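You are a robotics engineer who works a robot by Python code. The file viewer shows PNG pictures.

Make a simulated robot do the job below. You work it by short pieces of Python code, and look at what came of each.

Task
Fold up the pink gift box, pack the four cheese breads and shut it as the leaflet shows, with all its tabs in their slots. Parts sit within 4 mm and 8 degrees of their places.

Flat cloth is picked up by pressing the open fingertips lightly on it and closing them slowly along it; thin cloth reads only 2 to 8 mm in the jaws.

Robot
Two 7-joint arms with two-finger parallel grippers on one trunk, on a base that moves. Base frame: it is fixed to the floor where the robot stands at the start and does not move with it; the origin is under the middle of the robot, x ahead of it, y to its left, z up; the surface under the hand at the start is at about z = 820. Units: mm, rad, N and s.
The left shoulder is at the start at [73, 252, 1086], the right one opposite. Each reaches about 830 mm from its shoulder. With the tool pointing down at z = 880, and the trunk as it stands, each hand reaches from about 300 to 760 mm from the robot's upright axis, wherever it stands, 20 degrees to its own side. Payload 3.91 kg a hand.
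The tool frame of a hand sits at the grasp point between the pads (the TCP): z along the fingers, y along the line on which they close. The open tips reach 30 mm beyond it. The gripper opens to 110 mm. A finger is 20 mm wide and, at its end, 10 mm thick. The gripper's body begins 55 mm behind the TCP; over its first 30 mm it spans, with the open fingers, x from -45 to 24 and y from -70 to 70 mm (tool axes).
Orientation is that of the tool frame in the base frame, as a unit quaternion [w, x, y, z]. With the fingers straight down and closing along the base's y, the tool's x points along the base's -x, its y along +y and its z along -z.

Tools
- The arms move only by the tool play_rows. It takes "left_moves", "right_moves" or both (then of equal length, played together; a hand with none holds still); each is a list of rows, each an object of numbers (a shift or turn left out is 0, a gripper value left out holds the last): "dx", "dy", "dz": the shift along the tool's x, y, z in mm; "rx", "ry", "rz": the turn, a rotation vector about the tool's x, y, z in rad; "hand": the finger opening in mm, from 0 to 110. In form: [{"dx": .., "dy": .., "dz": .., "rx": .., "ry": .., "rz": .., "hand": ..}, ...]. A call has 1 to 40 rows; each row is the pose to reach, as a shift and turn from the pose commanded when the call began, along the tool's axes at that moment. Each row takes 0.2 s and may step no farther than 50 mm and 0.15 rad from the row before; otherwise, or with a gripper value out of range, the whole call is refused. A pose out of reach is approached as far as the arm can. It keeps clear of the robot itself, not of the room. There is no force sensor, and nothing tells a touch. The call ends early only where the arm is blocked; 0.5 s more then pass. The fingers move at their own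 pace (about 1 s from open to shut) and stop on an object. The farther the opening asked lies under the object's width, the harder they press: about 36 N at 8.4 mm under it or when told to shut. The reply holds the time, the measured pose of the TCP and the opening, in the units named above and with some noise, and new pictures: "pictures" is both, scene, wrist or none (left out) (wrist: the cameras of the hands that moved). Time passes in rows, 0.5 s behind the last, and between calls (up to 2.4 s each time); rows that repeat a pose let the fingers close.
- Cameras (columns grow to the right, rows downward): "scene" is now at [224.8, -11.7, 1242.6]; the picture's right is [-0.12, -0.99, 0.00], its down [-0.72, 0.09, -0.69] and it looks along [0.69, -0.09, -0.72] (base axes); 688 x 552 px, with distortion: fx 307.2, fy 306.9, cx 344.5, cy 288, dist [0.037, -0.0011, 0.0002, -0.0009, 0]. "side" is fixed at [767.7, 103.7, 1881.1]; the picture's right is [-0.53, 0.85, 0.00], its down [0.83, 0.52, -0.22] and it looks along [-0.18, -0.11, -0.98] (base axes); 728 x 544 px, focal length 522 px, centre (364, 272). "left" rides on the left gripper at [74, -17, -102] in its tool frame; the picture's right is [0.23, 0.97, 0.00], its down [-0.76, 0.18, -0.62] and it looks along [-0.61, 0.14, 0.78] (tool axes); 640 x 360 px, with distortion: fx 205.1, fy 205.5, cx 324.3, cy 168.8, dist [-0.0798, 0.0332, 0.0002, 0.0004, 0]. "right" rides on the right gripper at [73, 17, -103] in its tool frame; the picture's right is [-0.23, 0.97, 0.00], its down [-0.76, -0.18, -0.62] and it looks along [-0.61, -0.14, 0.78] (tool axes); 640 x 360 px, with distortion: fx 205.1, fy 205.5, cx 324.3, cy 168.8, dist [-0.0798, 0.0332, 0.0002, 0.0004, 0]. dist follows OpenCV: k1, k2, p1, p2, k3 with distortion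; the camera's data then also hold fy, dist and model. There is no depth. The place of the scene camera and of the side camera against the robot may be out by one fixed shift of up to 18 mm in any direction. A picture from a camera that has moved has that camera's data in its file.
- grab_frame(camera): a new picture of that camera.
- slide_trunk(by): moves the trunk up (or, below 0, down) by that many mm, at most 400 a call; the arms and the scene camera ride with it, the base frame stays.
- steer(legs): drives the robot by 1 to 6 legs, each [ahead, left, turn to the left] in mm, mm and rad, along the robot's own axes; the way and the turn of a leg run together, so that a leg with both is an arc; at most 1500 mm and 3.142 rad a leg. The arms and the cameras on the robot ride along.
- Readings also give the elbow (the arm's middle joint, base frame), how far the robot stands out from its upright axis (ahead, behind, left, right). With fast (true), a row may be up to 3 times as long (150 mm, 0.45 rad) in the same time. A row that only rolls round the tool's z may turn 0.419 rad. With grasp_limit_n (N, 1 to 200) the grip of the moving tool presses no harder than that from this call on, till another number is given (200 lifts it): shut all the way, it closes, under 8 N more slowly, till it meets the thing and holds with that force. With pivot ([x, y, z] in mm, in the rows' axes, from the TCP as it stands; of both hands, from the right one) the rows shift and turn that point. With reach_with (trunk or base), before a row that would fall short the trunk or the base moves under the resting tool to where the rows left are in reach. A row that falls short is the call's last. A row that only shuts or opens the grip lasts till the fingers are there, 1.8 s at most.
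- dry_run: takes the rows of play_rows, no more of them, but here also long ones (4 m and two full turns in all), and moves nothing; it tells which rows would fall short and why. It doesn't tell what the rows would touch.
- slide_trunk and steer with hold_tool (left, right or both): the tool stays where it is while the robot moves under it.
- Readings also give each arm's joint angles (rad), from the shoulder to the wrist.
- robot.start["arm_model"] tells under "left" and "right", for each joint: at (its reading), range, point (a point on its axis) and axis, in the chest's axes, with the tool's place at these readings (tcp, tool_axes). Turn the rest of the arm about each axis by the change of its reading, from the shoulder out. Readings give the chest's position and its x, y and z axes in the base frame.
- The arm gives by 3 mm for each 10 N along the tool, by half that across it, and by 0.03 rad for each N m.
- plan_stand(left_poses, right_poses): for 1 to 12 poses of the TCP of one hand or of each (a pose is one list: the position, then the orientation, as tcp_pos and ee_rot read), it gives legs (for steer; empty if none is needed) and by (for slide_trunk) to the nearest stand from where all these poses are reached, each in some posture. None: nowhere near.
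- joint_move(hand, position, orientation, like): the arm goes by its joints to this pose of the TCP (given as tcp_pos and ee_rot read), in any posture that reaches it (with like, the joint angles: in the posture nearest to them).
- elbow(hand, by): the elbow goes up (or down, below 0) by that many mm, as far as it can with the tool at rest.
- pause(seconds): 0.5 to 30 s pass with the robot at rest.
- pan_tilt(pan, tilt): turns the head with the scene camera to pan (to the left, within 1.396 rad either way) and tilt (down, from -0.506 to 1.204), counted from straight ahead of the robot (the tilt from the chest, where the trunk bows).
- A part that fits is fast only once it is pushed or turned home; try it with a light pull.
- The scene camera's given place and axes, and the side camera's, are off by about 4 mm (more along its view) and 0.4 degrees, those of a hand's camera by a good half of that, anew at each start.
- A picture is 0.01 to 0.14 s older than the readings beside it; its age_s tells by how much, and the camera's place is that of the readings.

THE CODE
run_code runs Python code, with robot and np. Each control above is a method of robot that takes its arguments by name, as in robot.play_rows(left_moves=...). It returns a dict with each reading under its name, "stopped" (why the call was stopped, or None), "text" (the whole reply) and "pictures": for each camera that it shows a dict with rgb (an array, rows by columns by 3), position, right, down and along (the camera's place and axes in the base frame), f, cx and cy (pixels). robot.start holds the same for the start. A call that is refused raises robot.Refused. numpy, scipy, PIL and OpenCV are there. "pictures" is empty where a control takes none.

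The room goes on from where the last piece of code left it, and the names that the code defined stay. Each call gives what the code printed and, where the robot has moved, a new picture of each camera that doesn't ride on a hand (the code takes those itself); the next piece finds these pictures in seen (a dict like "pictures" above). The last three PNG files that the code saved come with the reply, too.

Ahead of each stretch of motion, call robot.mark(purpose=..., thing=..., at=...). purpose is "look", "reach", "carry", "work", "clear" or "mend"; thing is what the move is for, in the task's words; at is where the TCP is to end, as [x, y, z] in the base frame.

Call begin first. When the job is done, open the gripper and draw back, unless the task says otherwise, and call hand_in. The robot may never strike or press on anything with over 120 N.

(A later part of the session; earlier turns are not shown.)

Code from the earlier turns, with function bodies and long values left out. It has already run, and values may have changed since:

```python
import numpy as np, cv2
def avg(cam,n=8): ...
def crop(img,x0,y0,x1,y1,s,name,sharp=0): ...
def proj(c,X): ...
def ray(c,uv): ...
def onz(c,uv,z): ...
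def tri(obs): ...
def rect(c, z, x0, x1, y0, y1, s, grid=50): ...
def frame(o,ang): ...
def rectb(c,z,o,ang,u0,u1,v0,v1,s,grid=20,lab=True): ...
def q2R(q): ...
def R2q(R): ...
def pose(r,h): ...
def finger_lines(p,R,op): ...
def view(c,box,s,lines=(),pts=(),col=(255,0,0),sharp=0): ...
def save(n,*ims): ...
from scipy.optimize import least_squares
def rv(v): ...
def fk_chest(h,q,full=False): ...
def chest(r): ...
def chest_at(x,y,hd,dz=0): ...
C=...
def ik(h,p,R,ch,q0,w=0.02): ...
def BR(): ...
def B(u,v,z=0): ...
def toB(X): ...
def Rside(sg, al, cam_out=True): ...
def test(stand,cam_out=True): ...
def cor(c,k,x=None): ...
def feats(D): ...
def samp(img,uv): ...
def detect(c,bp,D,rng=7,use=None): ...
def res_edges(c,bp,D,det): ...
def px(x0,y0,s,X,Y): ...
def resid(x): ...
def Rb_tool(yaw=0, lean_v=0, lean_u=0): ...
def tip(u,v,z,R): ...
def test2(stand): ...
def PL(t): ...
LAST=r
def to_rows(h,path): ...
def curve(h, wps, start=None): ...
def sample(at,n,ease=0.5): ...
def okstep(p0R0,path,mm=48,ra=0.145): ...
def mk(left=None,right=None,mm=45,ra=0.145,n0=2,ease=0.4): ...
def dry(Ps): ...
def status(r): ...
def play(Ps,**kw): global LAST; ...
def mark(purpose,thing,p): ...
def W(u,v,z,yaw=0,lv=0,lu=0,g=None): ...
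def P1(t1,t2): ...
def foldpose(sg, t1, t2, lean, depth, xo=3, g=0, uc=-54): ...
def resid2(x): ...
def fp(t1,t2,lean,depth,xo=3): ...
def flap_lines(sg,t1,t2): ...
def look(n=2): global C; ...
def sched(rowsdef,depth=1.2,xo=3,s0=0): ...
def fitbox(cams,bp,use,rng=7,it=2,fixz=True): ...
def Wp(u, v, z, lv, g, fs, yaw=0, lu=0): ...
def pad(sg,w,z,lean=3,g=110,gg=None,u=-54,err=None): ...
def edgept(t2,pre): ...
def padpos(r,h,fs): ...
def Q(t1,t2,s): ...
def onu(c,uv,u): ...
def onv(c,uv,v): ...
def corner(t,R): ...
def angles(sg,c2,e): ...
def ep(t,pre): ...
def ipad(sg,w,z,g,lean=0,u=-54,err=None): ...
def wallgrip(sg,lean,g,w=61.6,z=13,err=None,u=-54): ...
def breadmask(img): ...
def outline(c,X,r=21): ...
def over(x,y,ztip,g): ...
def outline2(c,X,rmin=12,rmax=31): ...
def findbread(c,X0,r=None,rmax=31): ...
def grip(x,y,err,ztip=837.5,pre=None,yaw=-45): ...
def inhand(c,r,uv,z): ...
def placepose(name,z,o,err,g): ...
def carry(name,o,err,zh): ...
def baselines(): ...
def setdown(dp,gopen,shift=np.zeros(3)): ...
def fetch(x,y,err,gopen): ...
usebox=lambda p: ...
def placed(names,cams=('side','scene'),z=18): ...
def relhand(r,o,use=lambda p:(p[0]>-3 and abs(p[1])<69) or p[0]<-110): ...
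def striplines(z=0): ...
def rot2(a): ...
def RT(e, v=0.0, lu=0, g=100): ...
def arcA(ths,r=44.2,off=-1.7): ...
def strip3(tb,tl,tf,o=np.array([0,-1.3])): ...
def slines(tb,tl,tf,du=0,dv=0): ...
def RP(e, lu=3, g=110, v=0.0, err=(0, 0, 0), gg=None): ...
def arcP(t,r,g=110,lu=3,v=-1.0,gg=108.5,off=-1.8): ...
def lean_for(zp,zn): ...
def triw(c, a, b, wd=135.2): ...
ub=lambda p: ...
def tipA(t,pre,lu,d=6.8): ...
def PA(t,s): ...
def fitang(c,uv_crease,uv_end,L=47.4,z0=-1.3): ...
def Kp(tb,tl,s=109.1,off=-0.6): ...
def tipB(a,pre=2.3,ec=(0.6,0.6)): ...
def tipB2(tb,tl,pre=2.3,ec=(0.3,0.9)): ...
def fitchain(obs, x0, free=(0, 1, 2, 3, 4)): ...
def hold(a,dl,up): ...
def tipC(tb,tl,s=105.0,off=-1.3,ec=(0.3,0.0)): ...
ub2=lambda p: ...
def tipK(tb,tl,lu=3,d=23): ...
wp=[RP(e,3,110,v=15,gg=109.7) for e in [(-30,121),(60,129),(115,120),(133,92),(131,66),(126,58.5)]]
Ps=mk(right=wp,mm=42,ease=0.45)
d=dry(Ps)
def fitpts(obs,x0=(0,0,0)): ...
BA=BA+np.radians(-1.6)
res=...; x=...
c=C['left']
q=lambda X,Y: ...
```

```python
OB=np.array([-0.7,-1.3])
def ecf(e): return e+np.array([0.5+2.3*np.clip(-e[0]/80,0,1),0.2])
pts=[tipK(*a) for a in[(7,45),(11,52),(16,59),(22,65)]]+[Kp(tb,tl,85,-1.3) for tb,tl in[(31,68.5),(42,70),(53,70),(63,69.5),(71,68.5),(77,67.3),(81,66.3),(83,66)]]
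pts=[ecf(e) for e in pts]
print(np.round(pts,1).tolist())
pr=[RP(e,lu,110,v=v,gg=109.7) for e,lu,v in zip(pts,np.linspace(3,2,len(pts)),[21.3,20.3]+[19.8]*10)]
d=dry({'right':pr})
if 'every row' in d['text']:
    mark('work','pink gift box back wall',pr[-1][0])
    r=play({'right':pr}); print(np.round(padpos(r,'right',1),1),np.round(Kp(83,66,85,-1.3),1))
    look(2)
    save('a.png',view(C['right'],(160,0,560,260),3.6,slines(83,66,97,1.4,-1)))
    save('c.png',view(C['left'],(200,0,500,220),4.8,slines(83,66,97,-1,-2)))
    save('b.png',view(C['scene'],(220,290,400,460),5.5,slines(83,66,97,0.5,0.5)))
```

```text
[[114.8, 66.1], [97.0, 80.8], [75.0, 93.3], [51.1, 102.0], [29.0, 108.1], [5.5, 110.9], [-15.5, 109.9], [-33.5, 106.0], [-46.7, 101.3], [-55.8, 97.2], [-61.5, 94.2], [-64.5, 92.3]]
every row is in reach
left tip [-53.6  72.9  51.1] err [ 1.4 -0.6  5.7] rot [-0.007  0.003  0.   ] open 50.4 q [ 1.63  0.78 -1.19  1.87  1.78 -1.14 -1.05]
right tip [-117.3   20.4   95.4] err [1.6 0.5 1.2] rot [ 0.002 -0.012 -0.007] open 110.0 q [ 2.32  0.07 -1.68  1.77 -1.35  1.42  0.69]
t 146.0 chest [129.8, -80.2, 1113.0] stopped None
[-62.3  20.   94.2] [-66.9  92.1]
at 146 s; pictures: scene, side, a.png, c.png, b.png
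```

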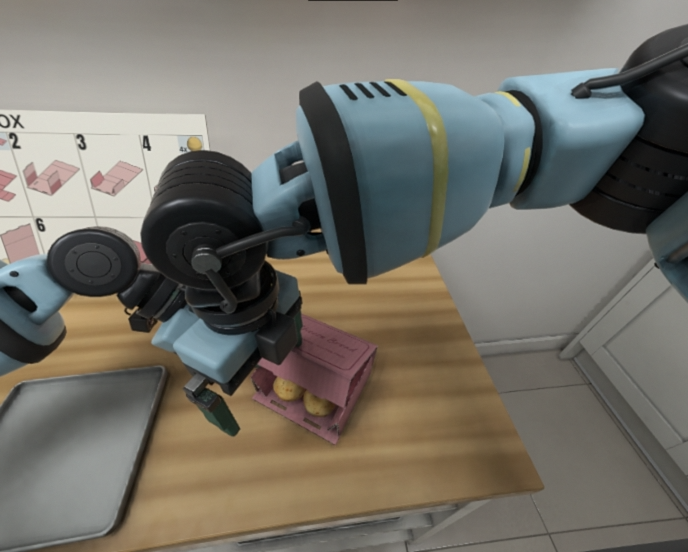

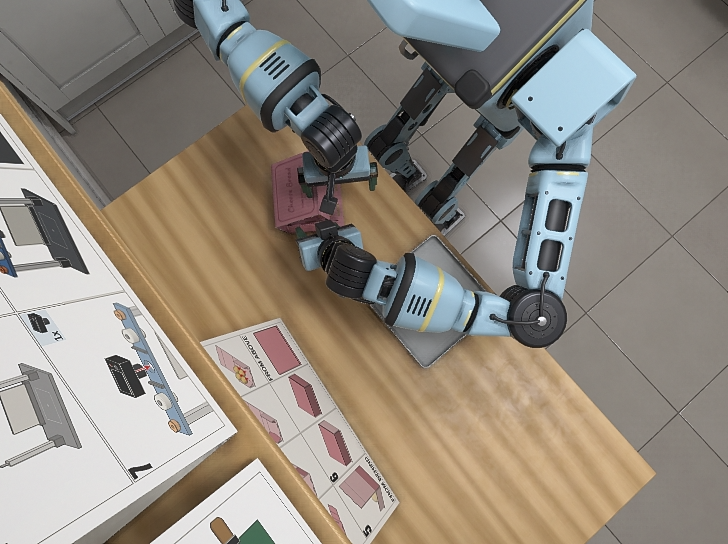

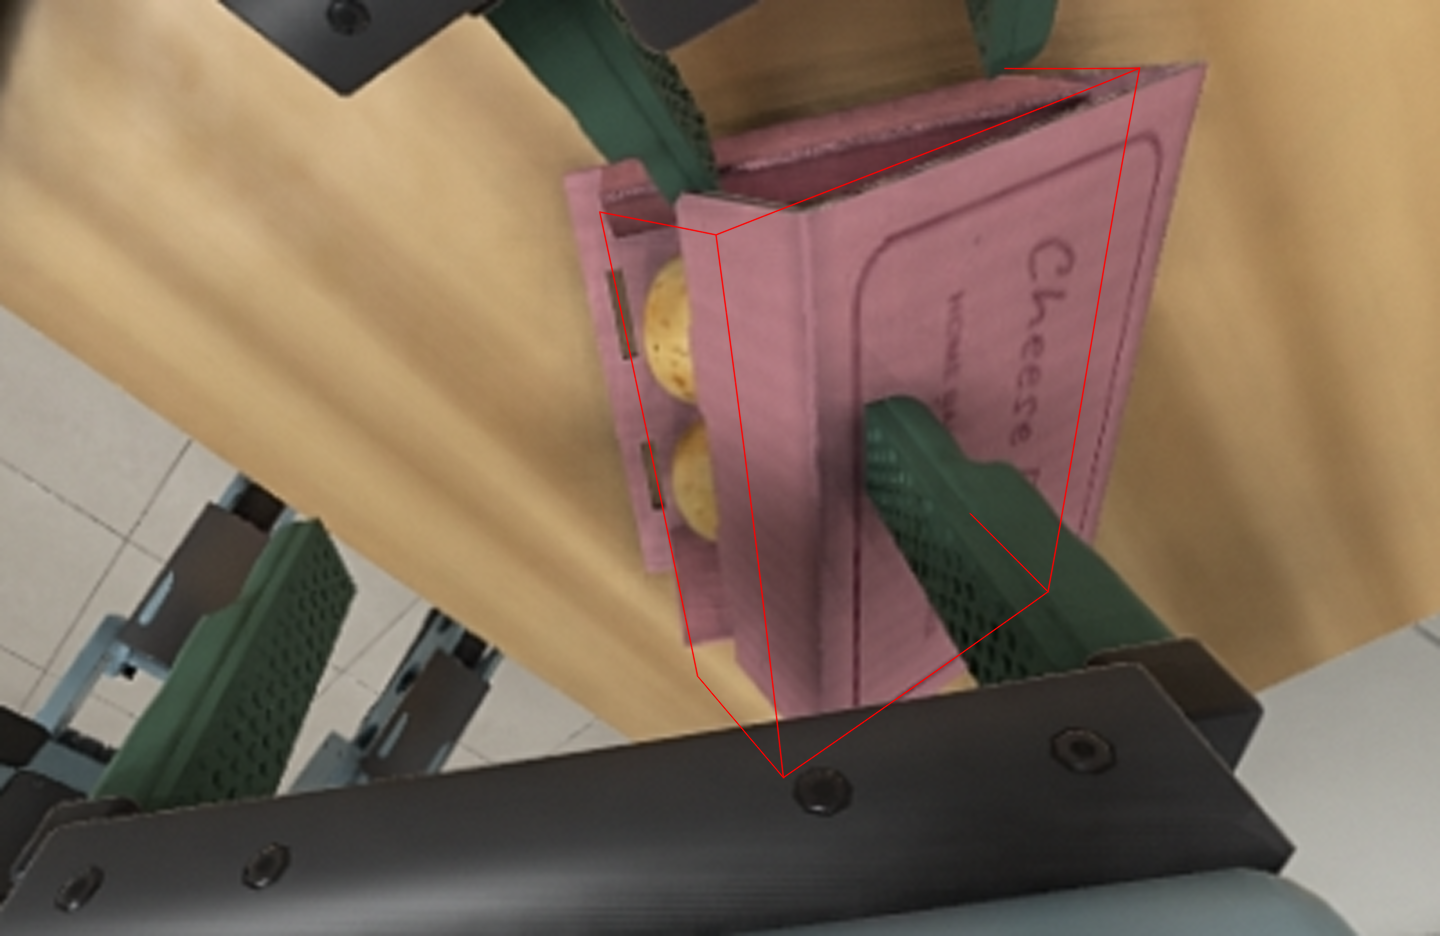

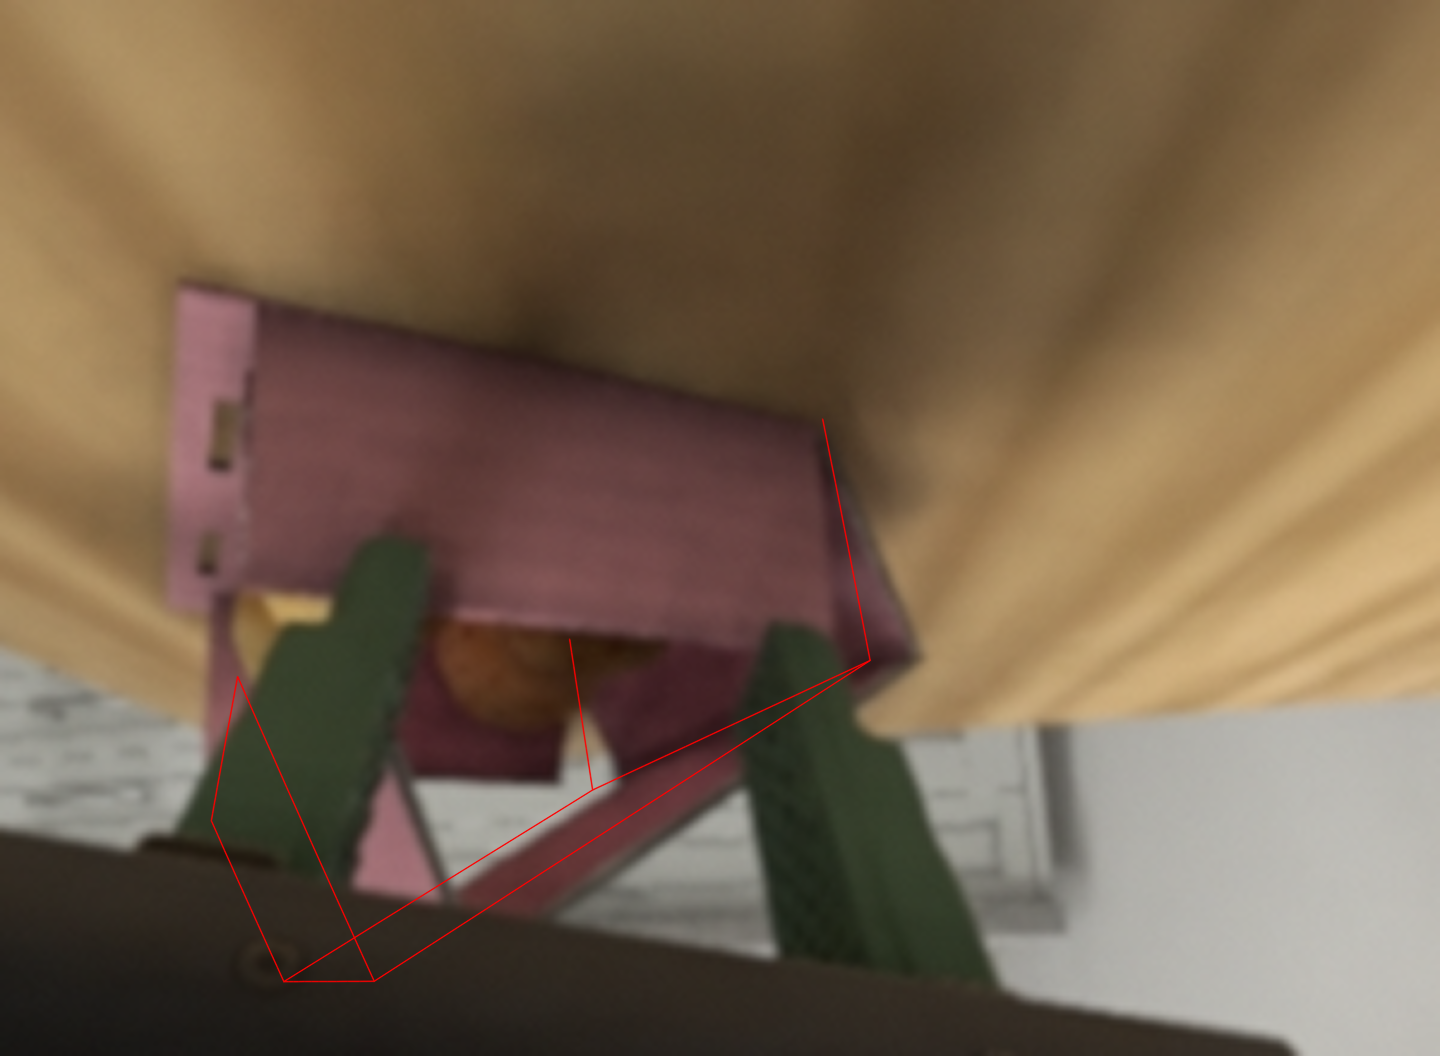

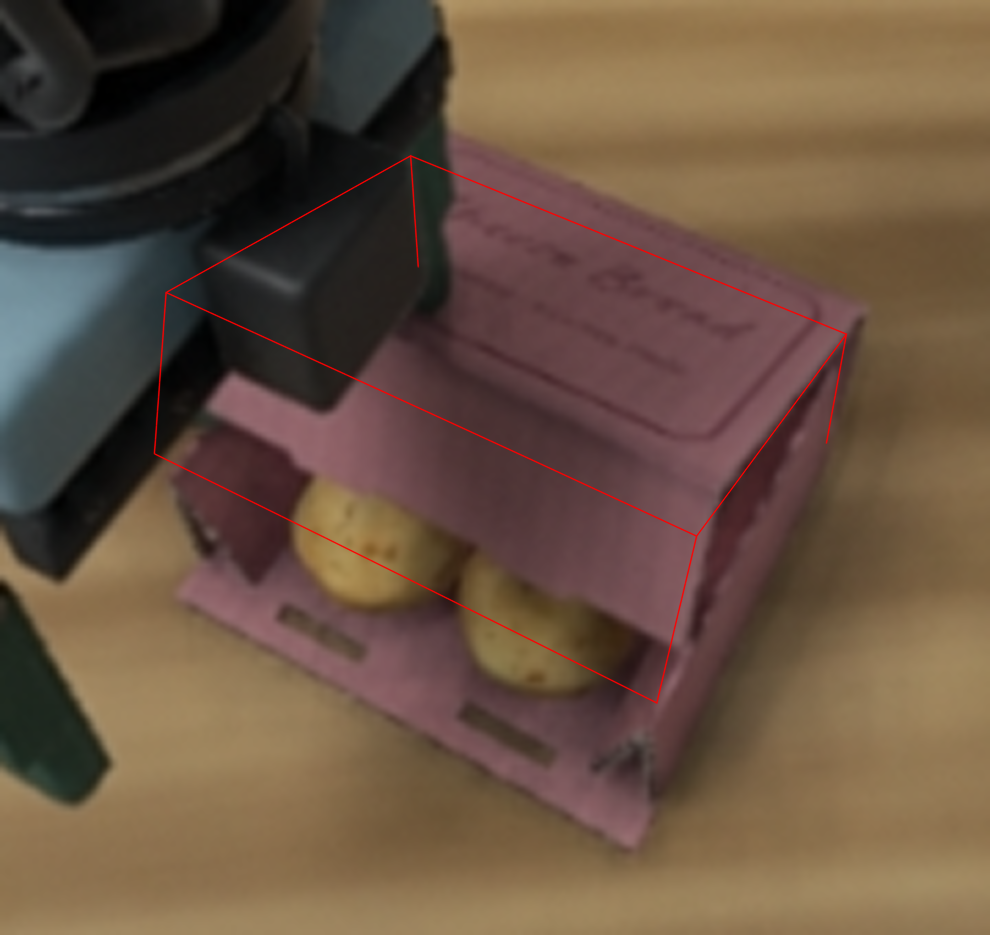

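```python
c=C['right']; q=lambda X,Y: px(160,0,3.6,X,Y)
print(fitpts([(c,(-117,67.6,0),q(564,175)),(c,(-117,-67.6,0),q(645,572)),(c,(-106,-67.8,45),q(685,646))]))
ob=[(c,1,1,q(1202,63)),(c,2,1,q(800,208)),(c,3,1,q(680,194)),(c,3,-1,q(737,661))]
x,res=fitchain(ob,[72,75,97,1.4,-1],free=(0,1,2,4)); print(x,res)
c=C['left']; q2=lambda X,Y: px(200,0,4.8,X,Y)
print(fitchain([(c,0,1,q2(822,424)),(c,1,1,q2(919,659))],[72,75,97,-1,-2],free=(0,3)))
c=C['scene']; q3=lambda X,Y: px(220,290,5.5,X,Y)
print(fitchain([(c,1,-1,q3(864,312)),(c,2,-1,q3(718,497)),(c,3,-1,q3(686,648)),(c,3,1,q3(208,409))],[72,75,97,0.5,0.5],free=(0,1,2,4)))
print(np.round(strip3(*x[:3]),1))
p,R=pose(LAST,'left')
for nm,xx in [('front upper',[-10,-25.5,30]),('front upper o',[-10,-34.5,30]),('front upper 10',[-10,-25.5,20]),('front upper 20',[-10,-25.5,10])]: print(nm,np.round(toB(p+R@np.array(xx,float)),1))
save('a.png',view(C['right'],(300,10,420,90),11))
save('b.png',view(C['side'],(265,150,365,260),9))
save('c.png',view(C['left'],(230,100,330,200),9))
```

```text
(array([ 0.43, -3.02, -1.53]), array([ 0.2,  0.6,  0.2, -0.7, -0.4, -0.4]))
[65.8 83.3 99.4  1.4 -1.9] [ 0.2 -2.5  0.   2.5 -1.7  0.3  2.3 -0.8]
(array([69.7, 75. , 97. ,  0.1, -2. ]), array([ 0.7, -0.7, -0.4, -1.2]))
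(array([ 70.5,  78.4, 104.2,   0.5,  -0.4]), array([-0.4, -0.5,  0.3,  0.3,  0.8, -0.5, -0.9,  0.3]))
[[  0.   -1.3]
 [ 20.   43.3]
 [-72.5  98.7]
 [-89.8  54.6]]
front upper [-77.4  59.6  52.7]
front upper o [-86.   57.5  51. ]
front upper 10 [-80.3  65.7  60.1]
front upper 20 [-83.2  71.8  67.4]
at 146 s; pictures: a.png, b.png, c.png
```

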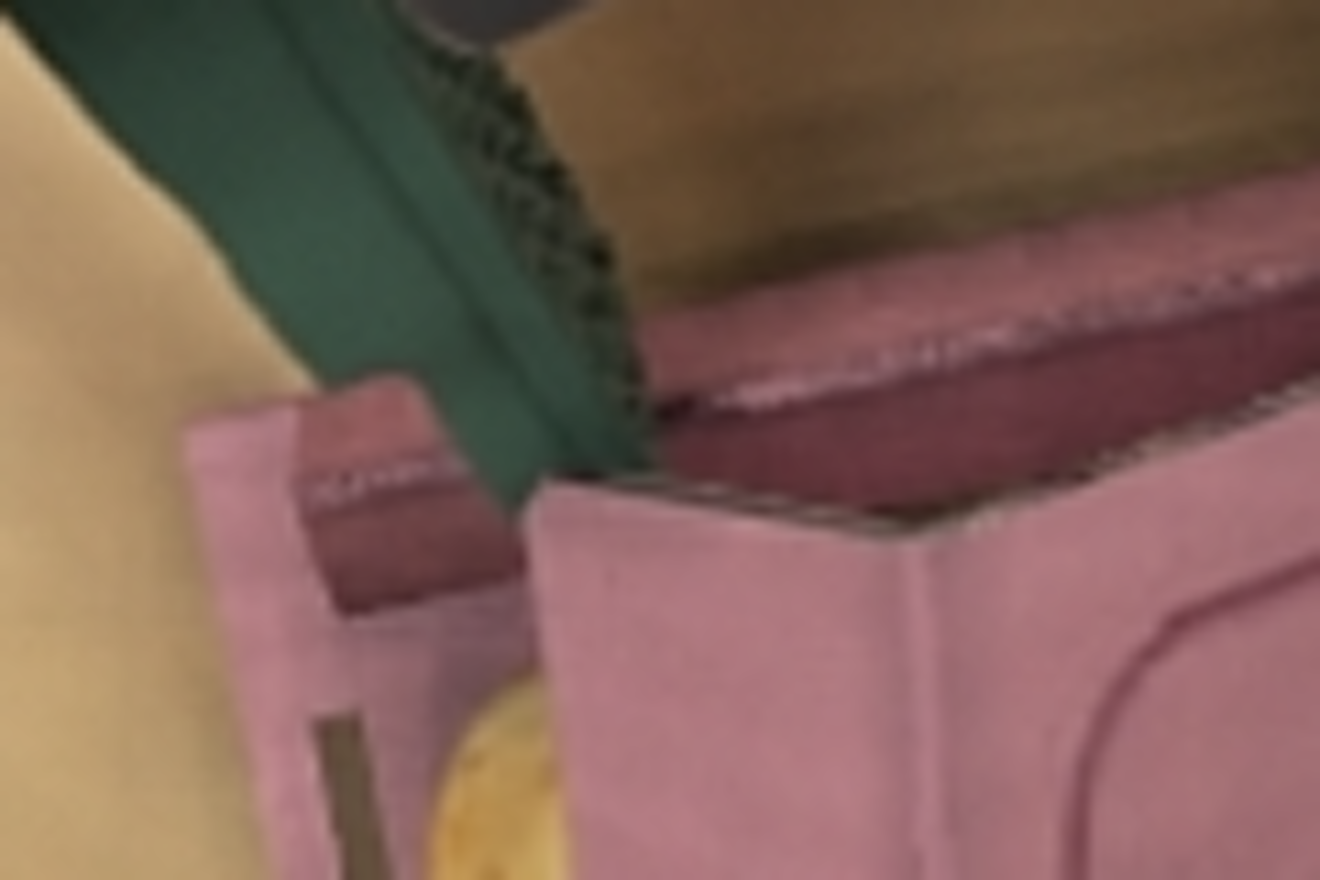

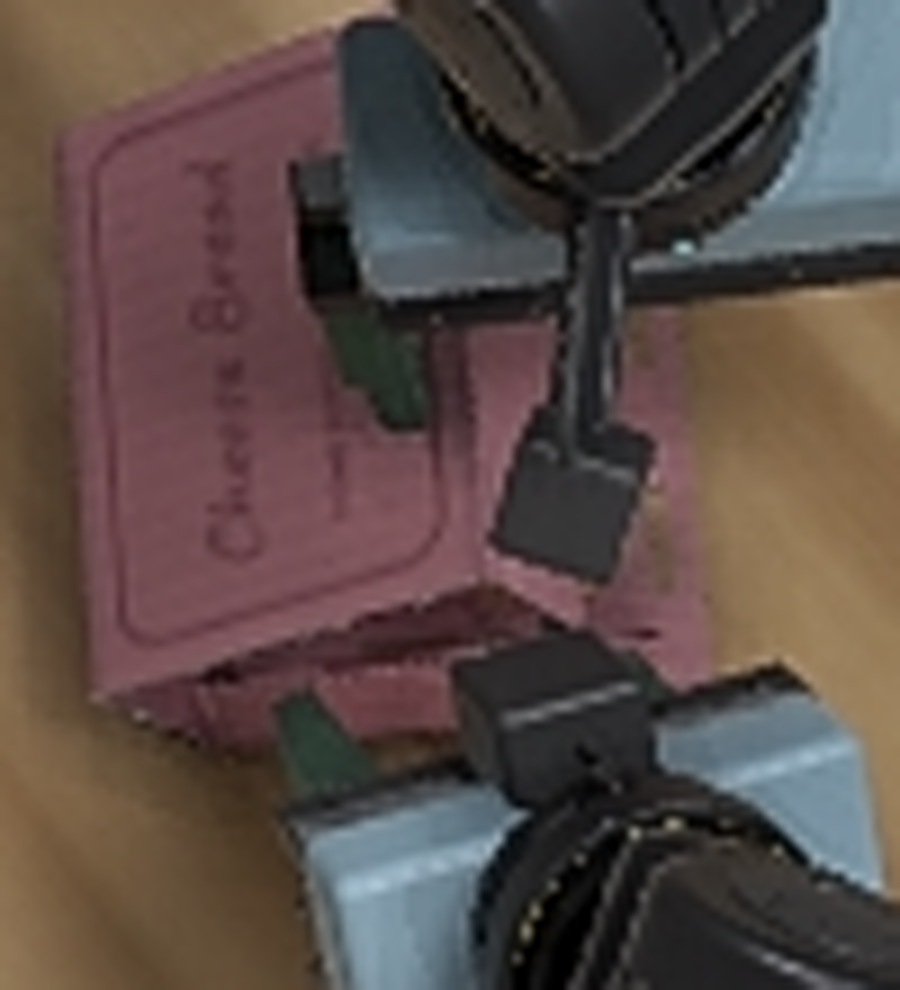

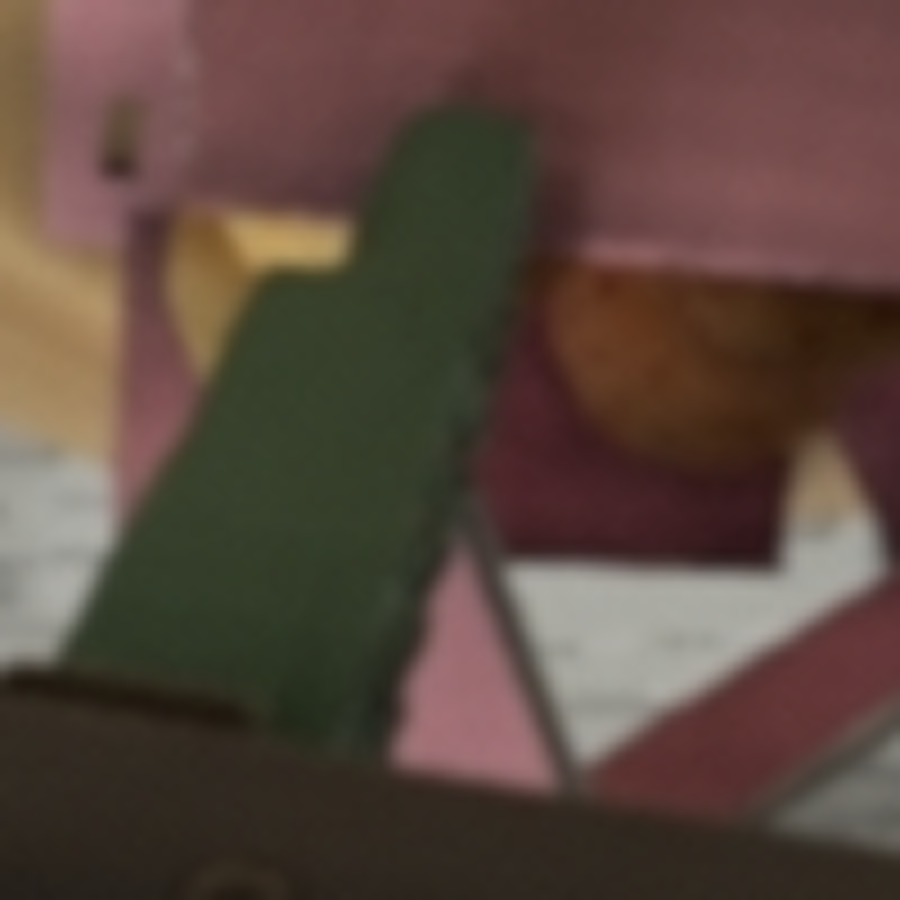

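```python
wp=[RP(Kp(tb,tl,95,-1.3)+np.array([0.5,0.5]),lu,110,v=20,gg=109.7) for tb,tl,lu in[(64,71,3),(56,63,6),(48,55,9)]]
wp+=[RP(e,lu,110,v=v,gg=109.7) for e,lu,v in[((38,116),13,21),((47,90),17,24),((46,66),20,26),((44,57),20,26)]]
Ps=mk(right=wp,mm=34,ease=0.4)
print(len(Ps['right']),[np.round(toB(p+R@[0,55,30])[[0,2]],0).tolist() for p,R,g in Ps['right']])
d=dry(Ps)
if 'every row' in d['text']:
    mark('mend','pink gift box lid',Ps['right'][-1][0])
    r=play(Ps); print(np.round(padpos(r,'right',1),1))
    look(2)
    save('a.png',view(C['right'],(60,0,560,300),2.9,slines(42,48,97,1.4,-1)))
    save('c.png',view(C['left'],(200,0,500,220),4.8,slines(42,48,97,0,-2)))
    save('b.png',view(C['scene'],(220,240,420,460),4.5,slines(42,48,97,0.5,0.5)))
```

```text
7 [[-51.0, 106.0], [-31.0, 119.0], [-5.0, 127.0], [24.0, 125.0], [44.0, 106.0], [47.0, 77.0], [44.0, 57.0]]
every row is in reach
left tip [-53.6  73.3  51.2] err [ 1.4 -0.2  5.8] rot [-0.008  0.003  0.001] open 50.5 q [ 1.63  0.78 -1.19  1.87  1.78 -1.15 -1.05]
right tip [-8.7 25.8 73.7] err [-1.1 -0.2 -2.1] rot [ 0.     0.002 -0.001] open 109.8 q [ 2.11  0.24 -1.61  1.42 -1.19  1.48  0.16]
t 147.9 chest [130.1, -79.9, 1112.9] stopped None
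[42.8 25.8 54.8]
at 148 s; pictures: scene, side, a.png, c.png, b.png
```

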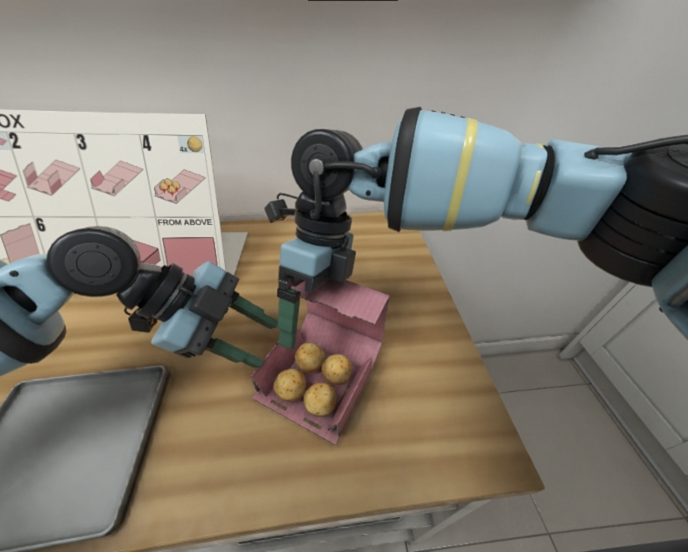

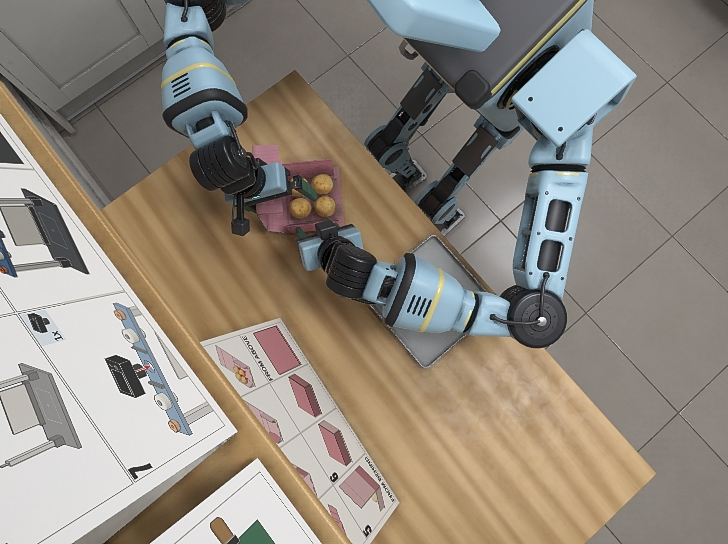

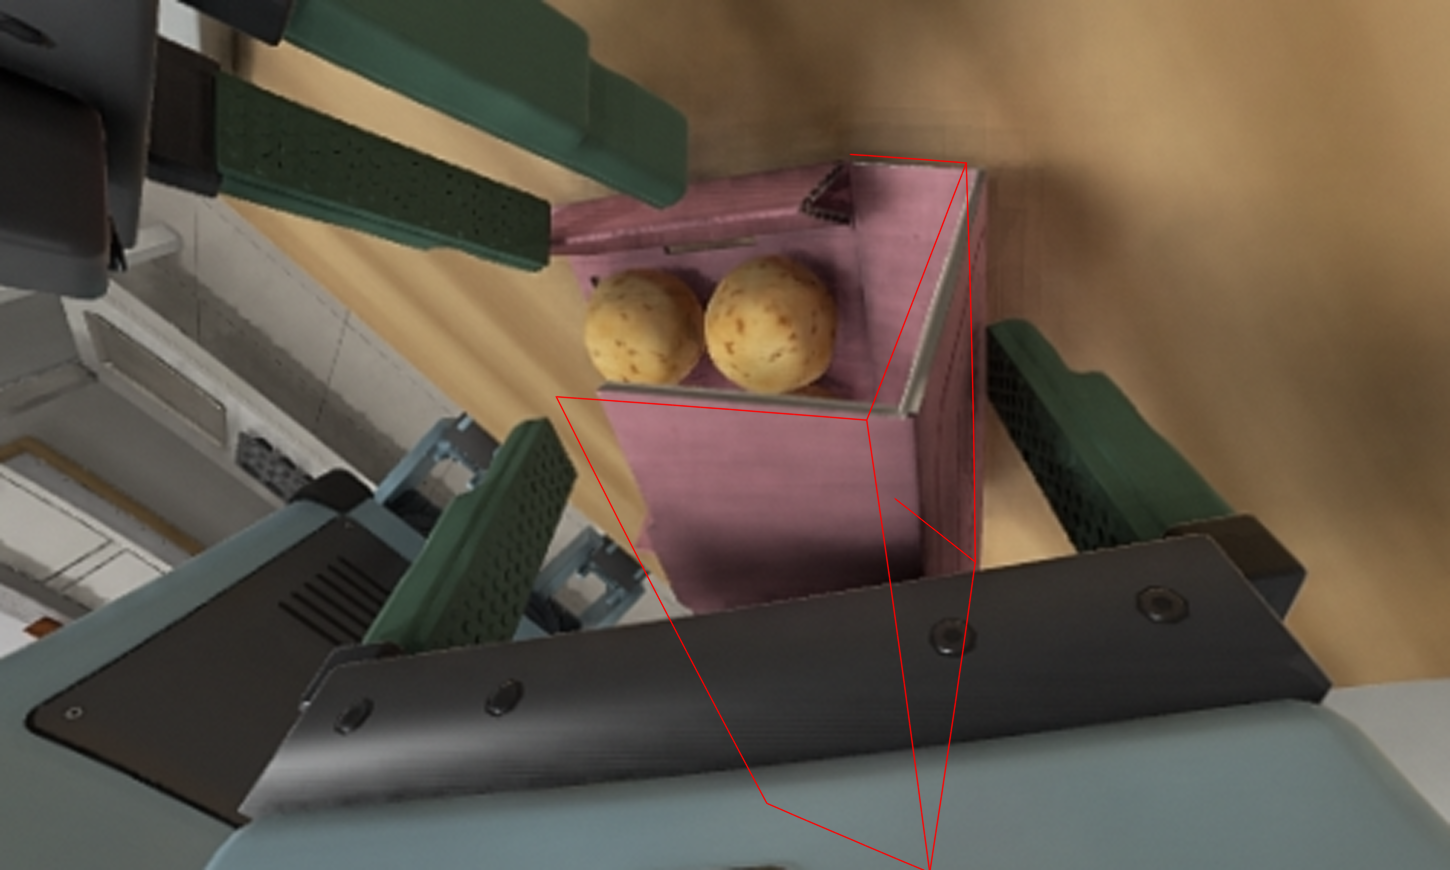

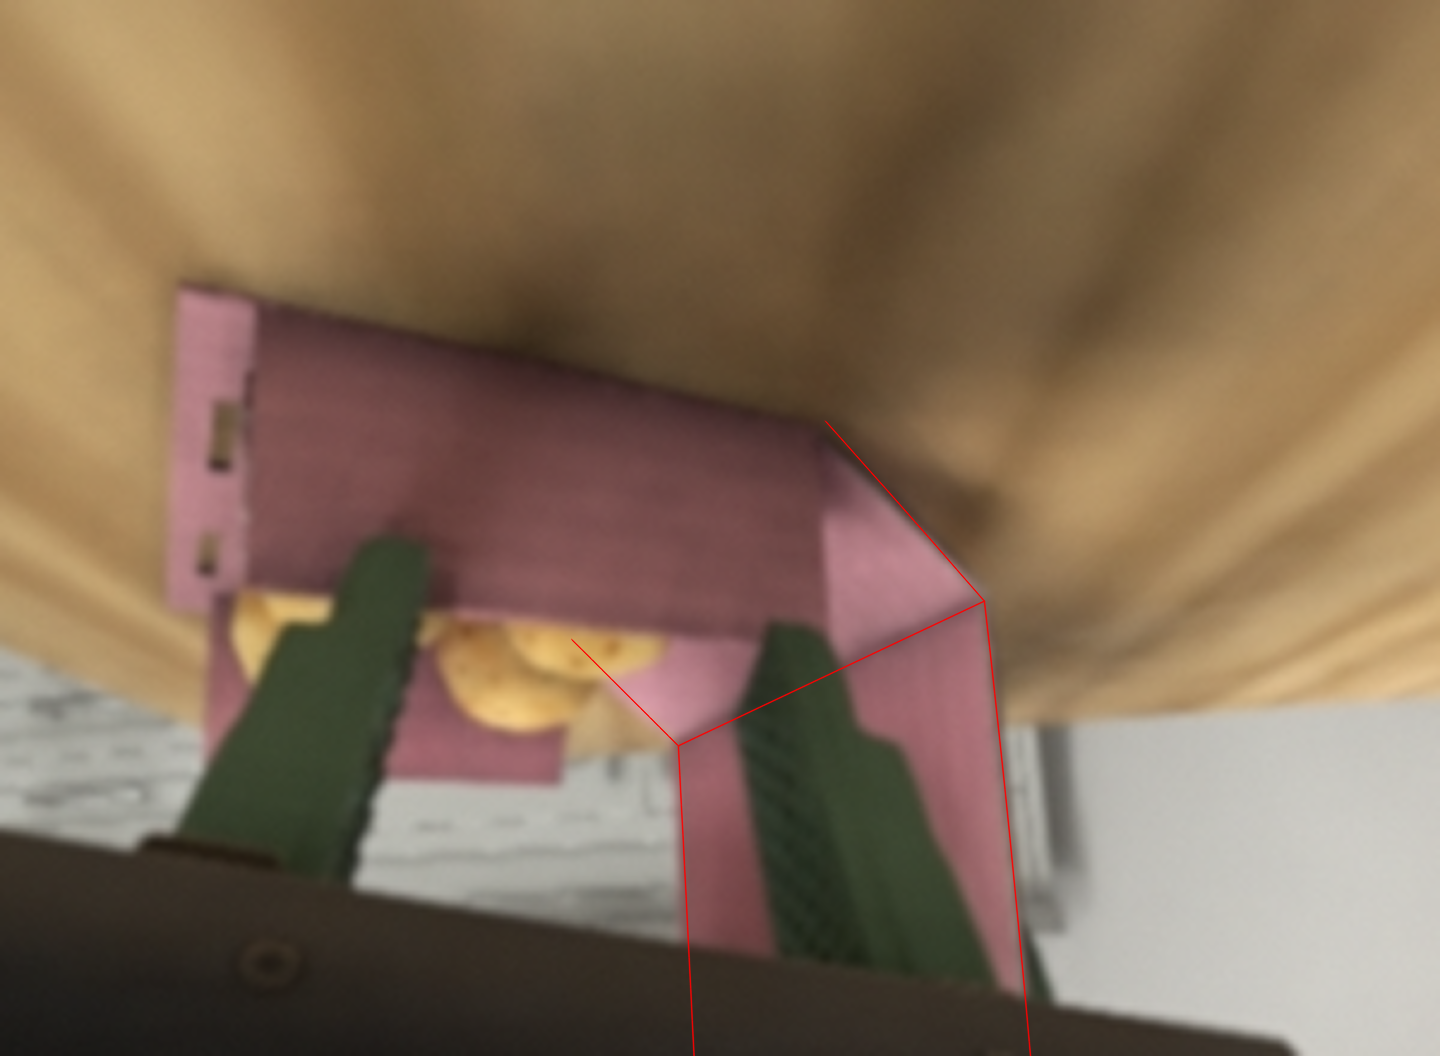

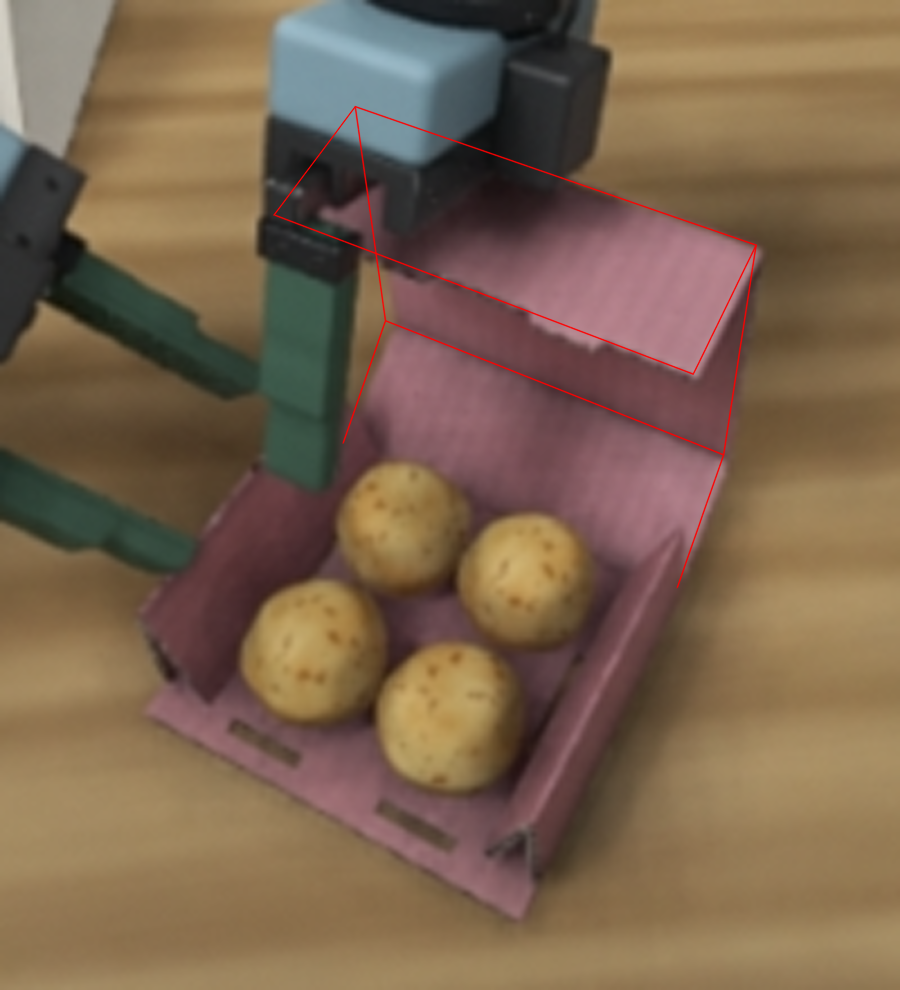

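```python
c=C['scene']; q3=lambda X,Y: px(220,240,4.5,X,Y)
xs,res=fitpts([(c,(-117,67.6,-1.3),q3(146,710)),(c,(-117,-67.6,-1.3),q3(523,921)),(c,(-1.5,-67.8,45),q3(680,535)),(c,(36.3,-67.6,31.4),q3(727,458))]); print(xs,res)
c=C['right']; q=lambda X,Y: px(60,0,2.9,X,Y)
print(fitchain([(c,0,1,q(851,161)),(c,1,1,q(977,171)),(c,2,1,q(909,409)),(c,3,1,q(602,388))],[42,48,97,1.4,-1]))
seq=[(42,47,23.5),(48,48.5,23.7),(57,50.7,24),(66,53,24.3),(75,55,24.6),(82,56.7,25),(87,58,25),(89,58.5,25)]
pts=[Kp(tb,tl,s,-1.3)+np.array([0,0.6]) for tb,tl,s in seq]
print(np.round(pts,1).tolist())
pr=[RP(e,20,110,v=26,gg=109.7) for e in pts]
d=dry({'right':pr})
if 'every row' in d['text']:
    mark('work','pink gift box back wall',pr[-1][0])
    r=play({'right':pr}); print(np.round(padpos(r,'right',1),1))
    look(2)
    save('a.png',view(C['right'],(120,0,520,260),3.6,slines(89,58.5,96,1.4,-2)))
    save('c.png',view(C['left'],(200,0,500,220),4.8,slines(89,58.5,96,0,-2.5)))
    save('b.png',view(C['scene'],(220,290,400,460),5.5,slines(89,58.5,96,0.5,-0.5)))
```

```text
[-0.05 -1.32 -1.23] [ 0.3  1.  -1.5  0.   1.4 -1.9 -0.   0.7]
(array([35. , 54.5, 98.6,  0.3, -2.7]), array([-1.3,  0.4,  0.8, -1.9,  0. ,  1.1, -0.1, -0.1]))
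[[37.3, 55.5], [30.6, 59.3], [19.9, 63.6], [8.5, 65.9], [-2.9, 66.2], [-11.8, 65.2], [-17.9, 63.5], [-20.2, 62.7]]
every row is in reach
left tip [-53.6  73.3  51.2] err [ 1.3 -0.3  5.8] rot [-0.008  0.003  0.001] open 50.5 q [ 1.64  0.78 -1.19  1.87  1.78 -1.15 -1.05]
right tip [-71.4  25.1  80.2] err [ 0.3 -1.  -1.3] rot [ 0.003 -0.003 -0.001] open 110.1 q [ 2.14  0.21 -1.62  1.57 -1.19  1.41  0.34]
t 149.7 chest [130.1, -80.0, 1112.5] stopped None
[-19.7  25.1  61.5]
at 150 s; pictures: scene, side, a.png, c.png, b.png
```

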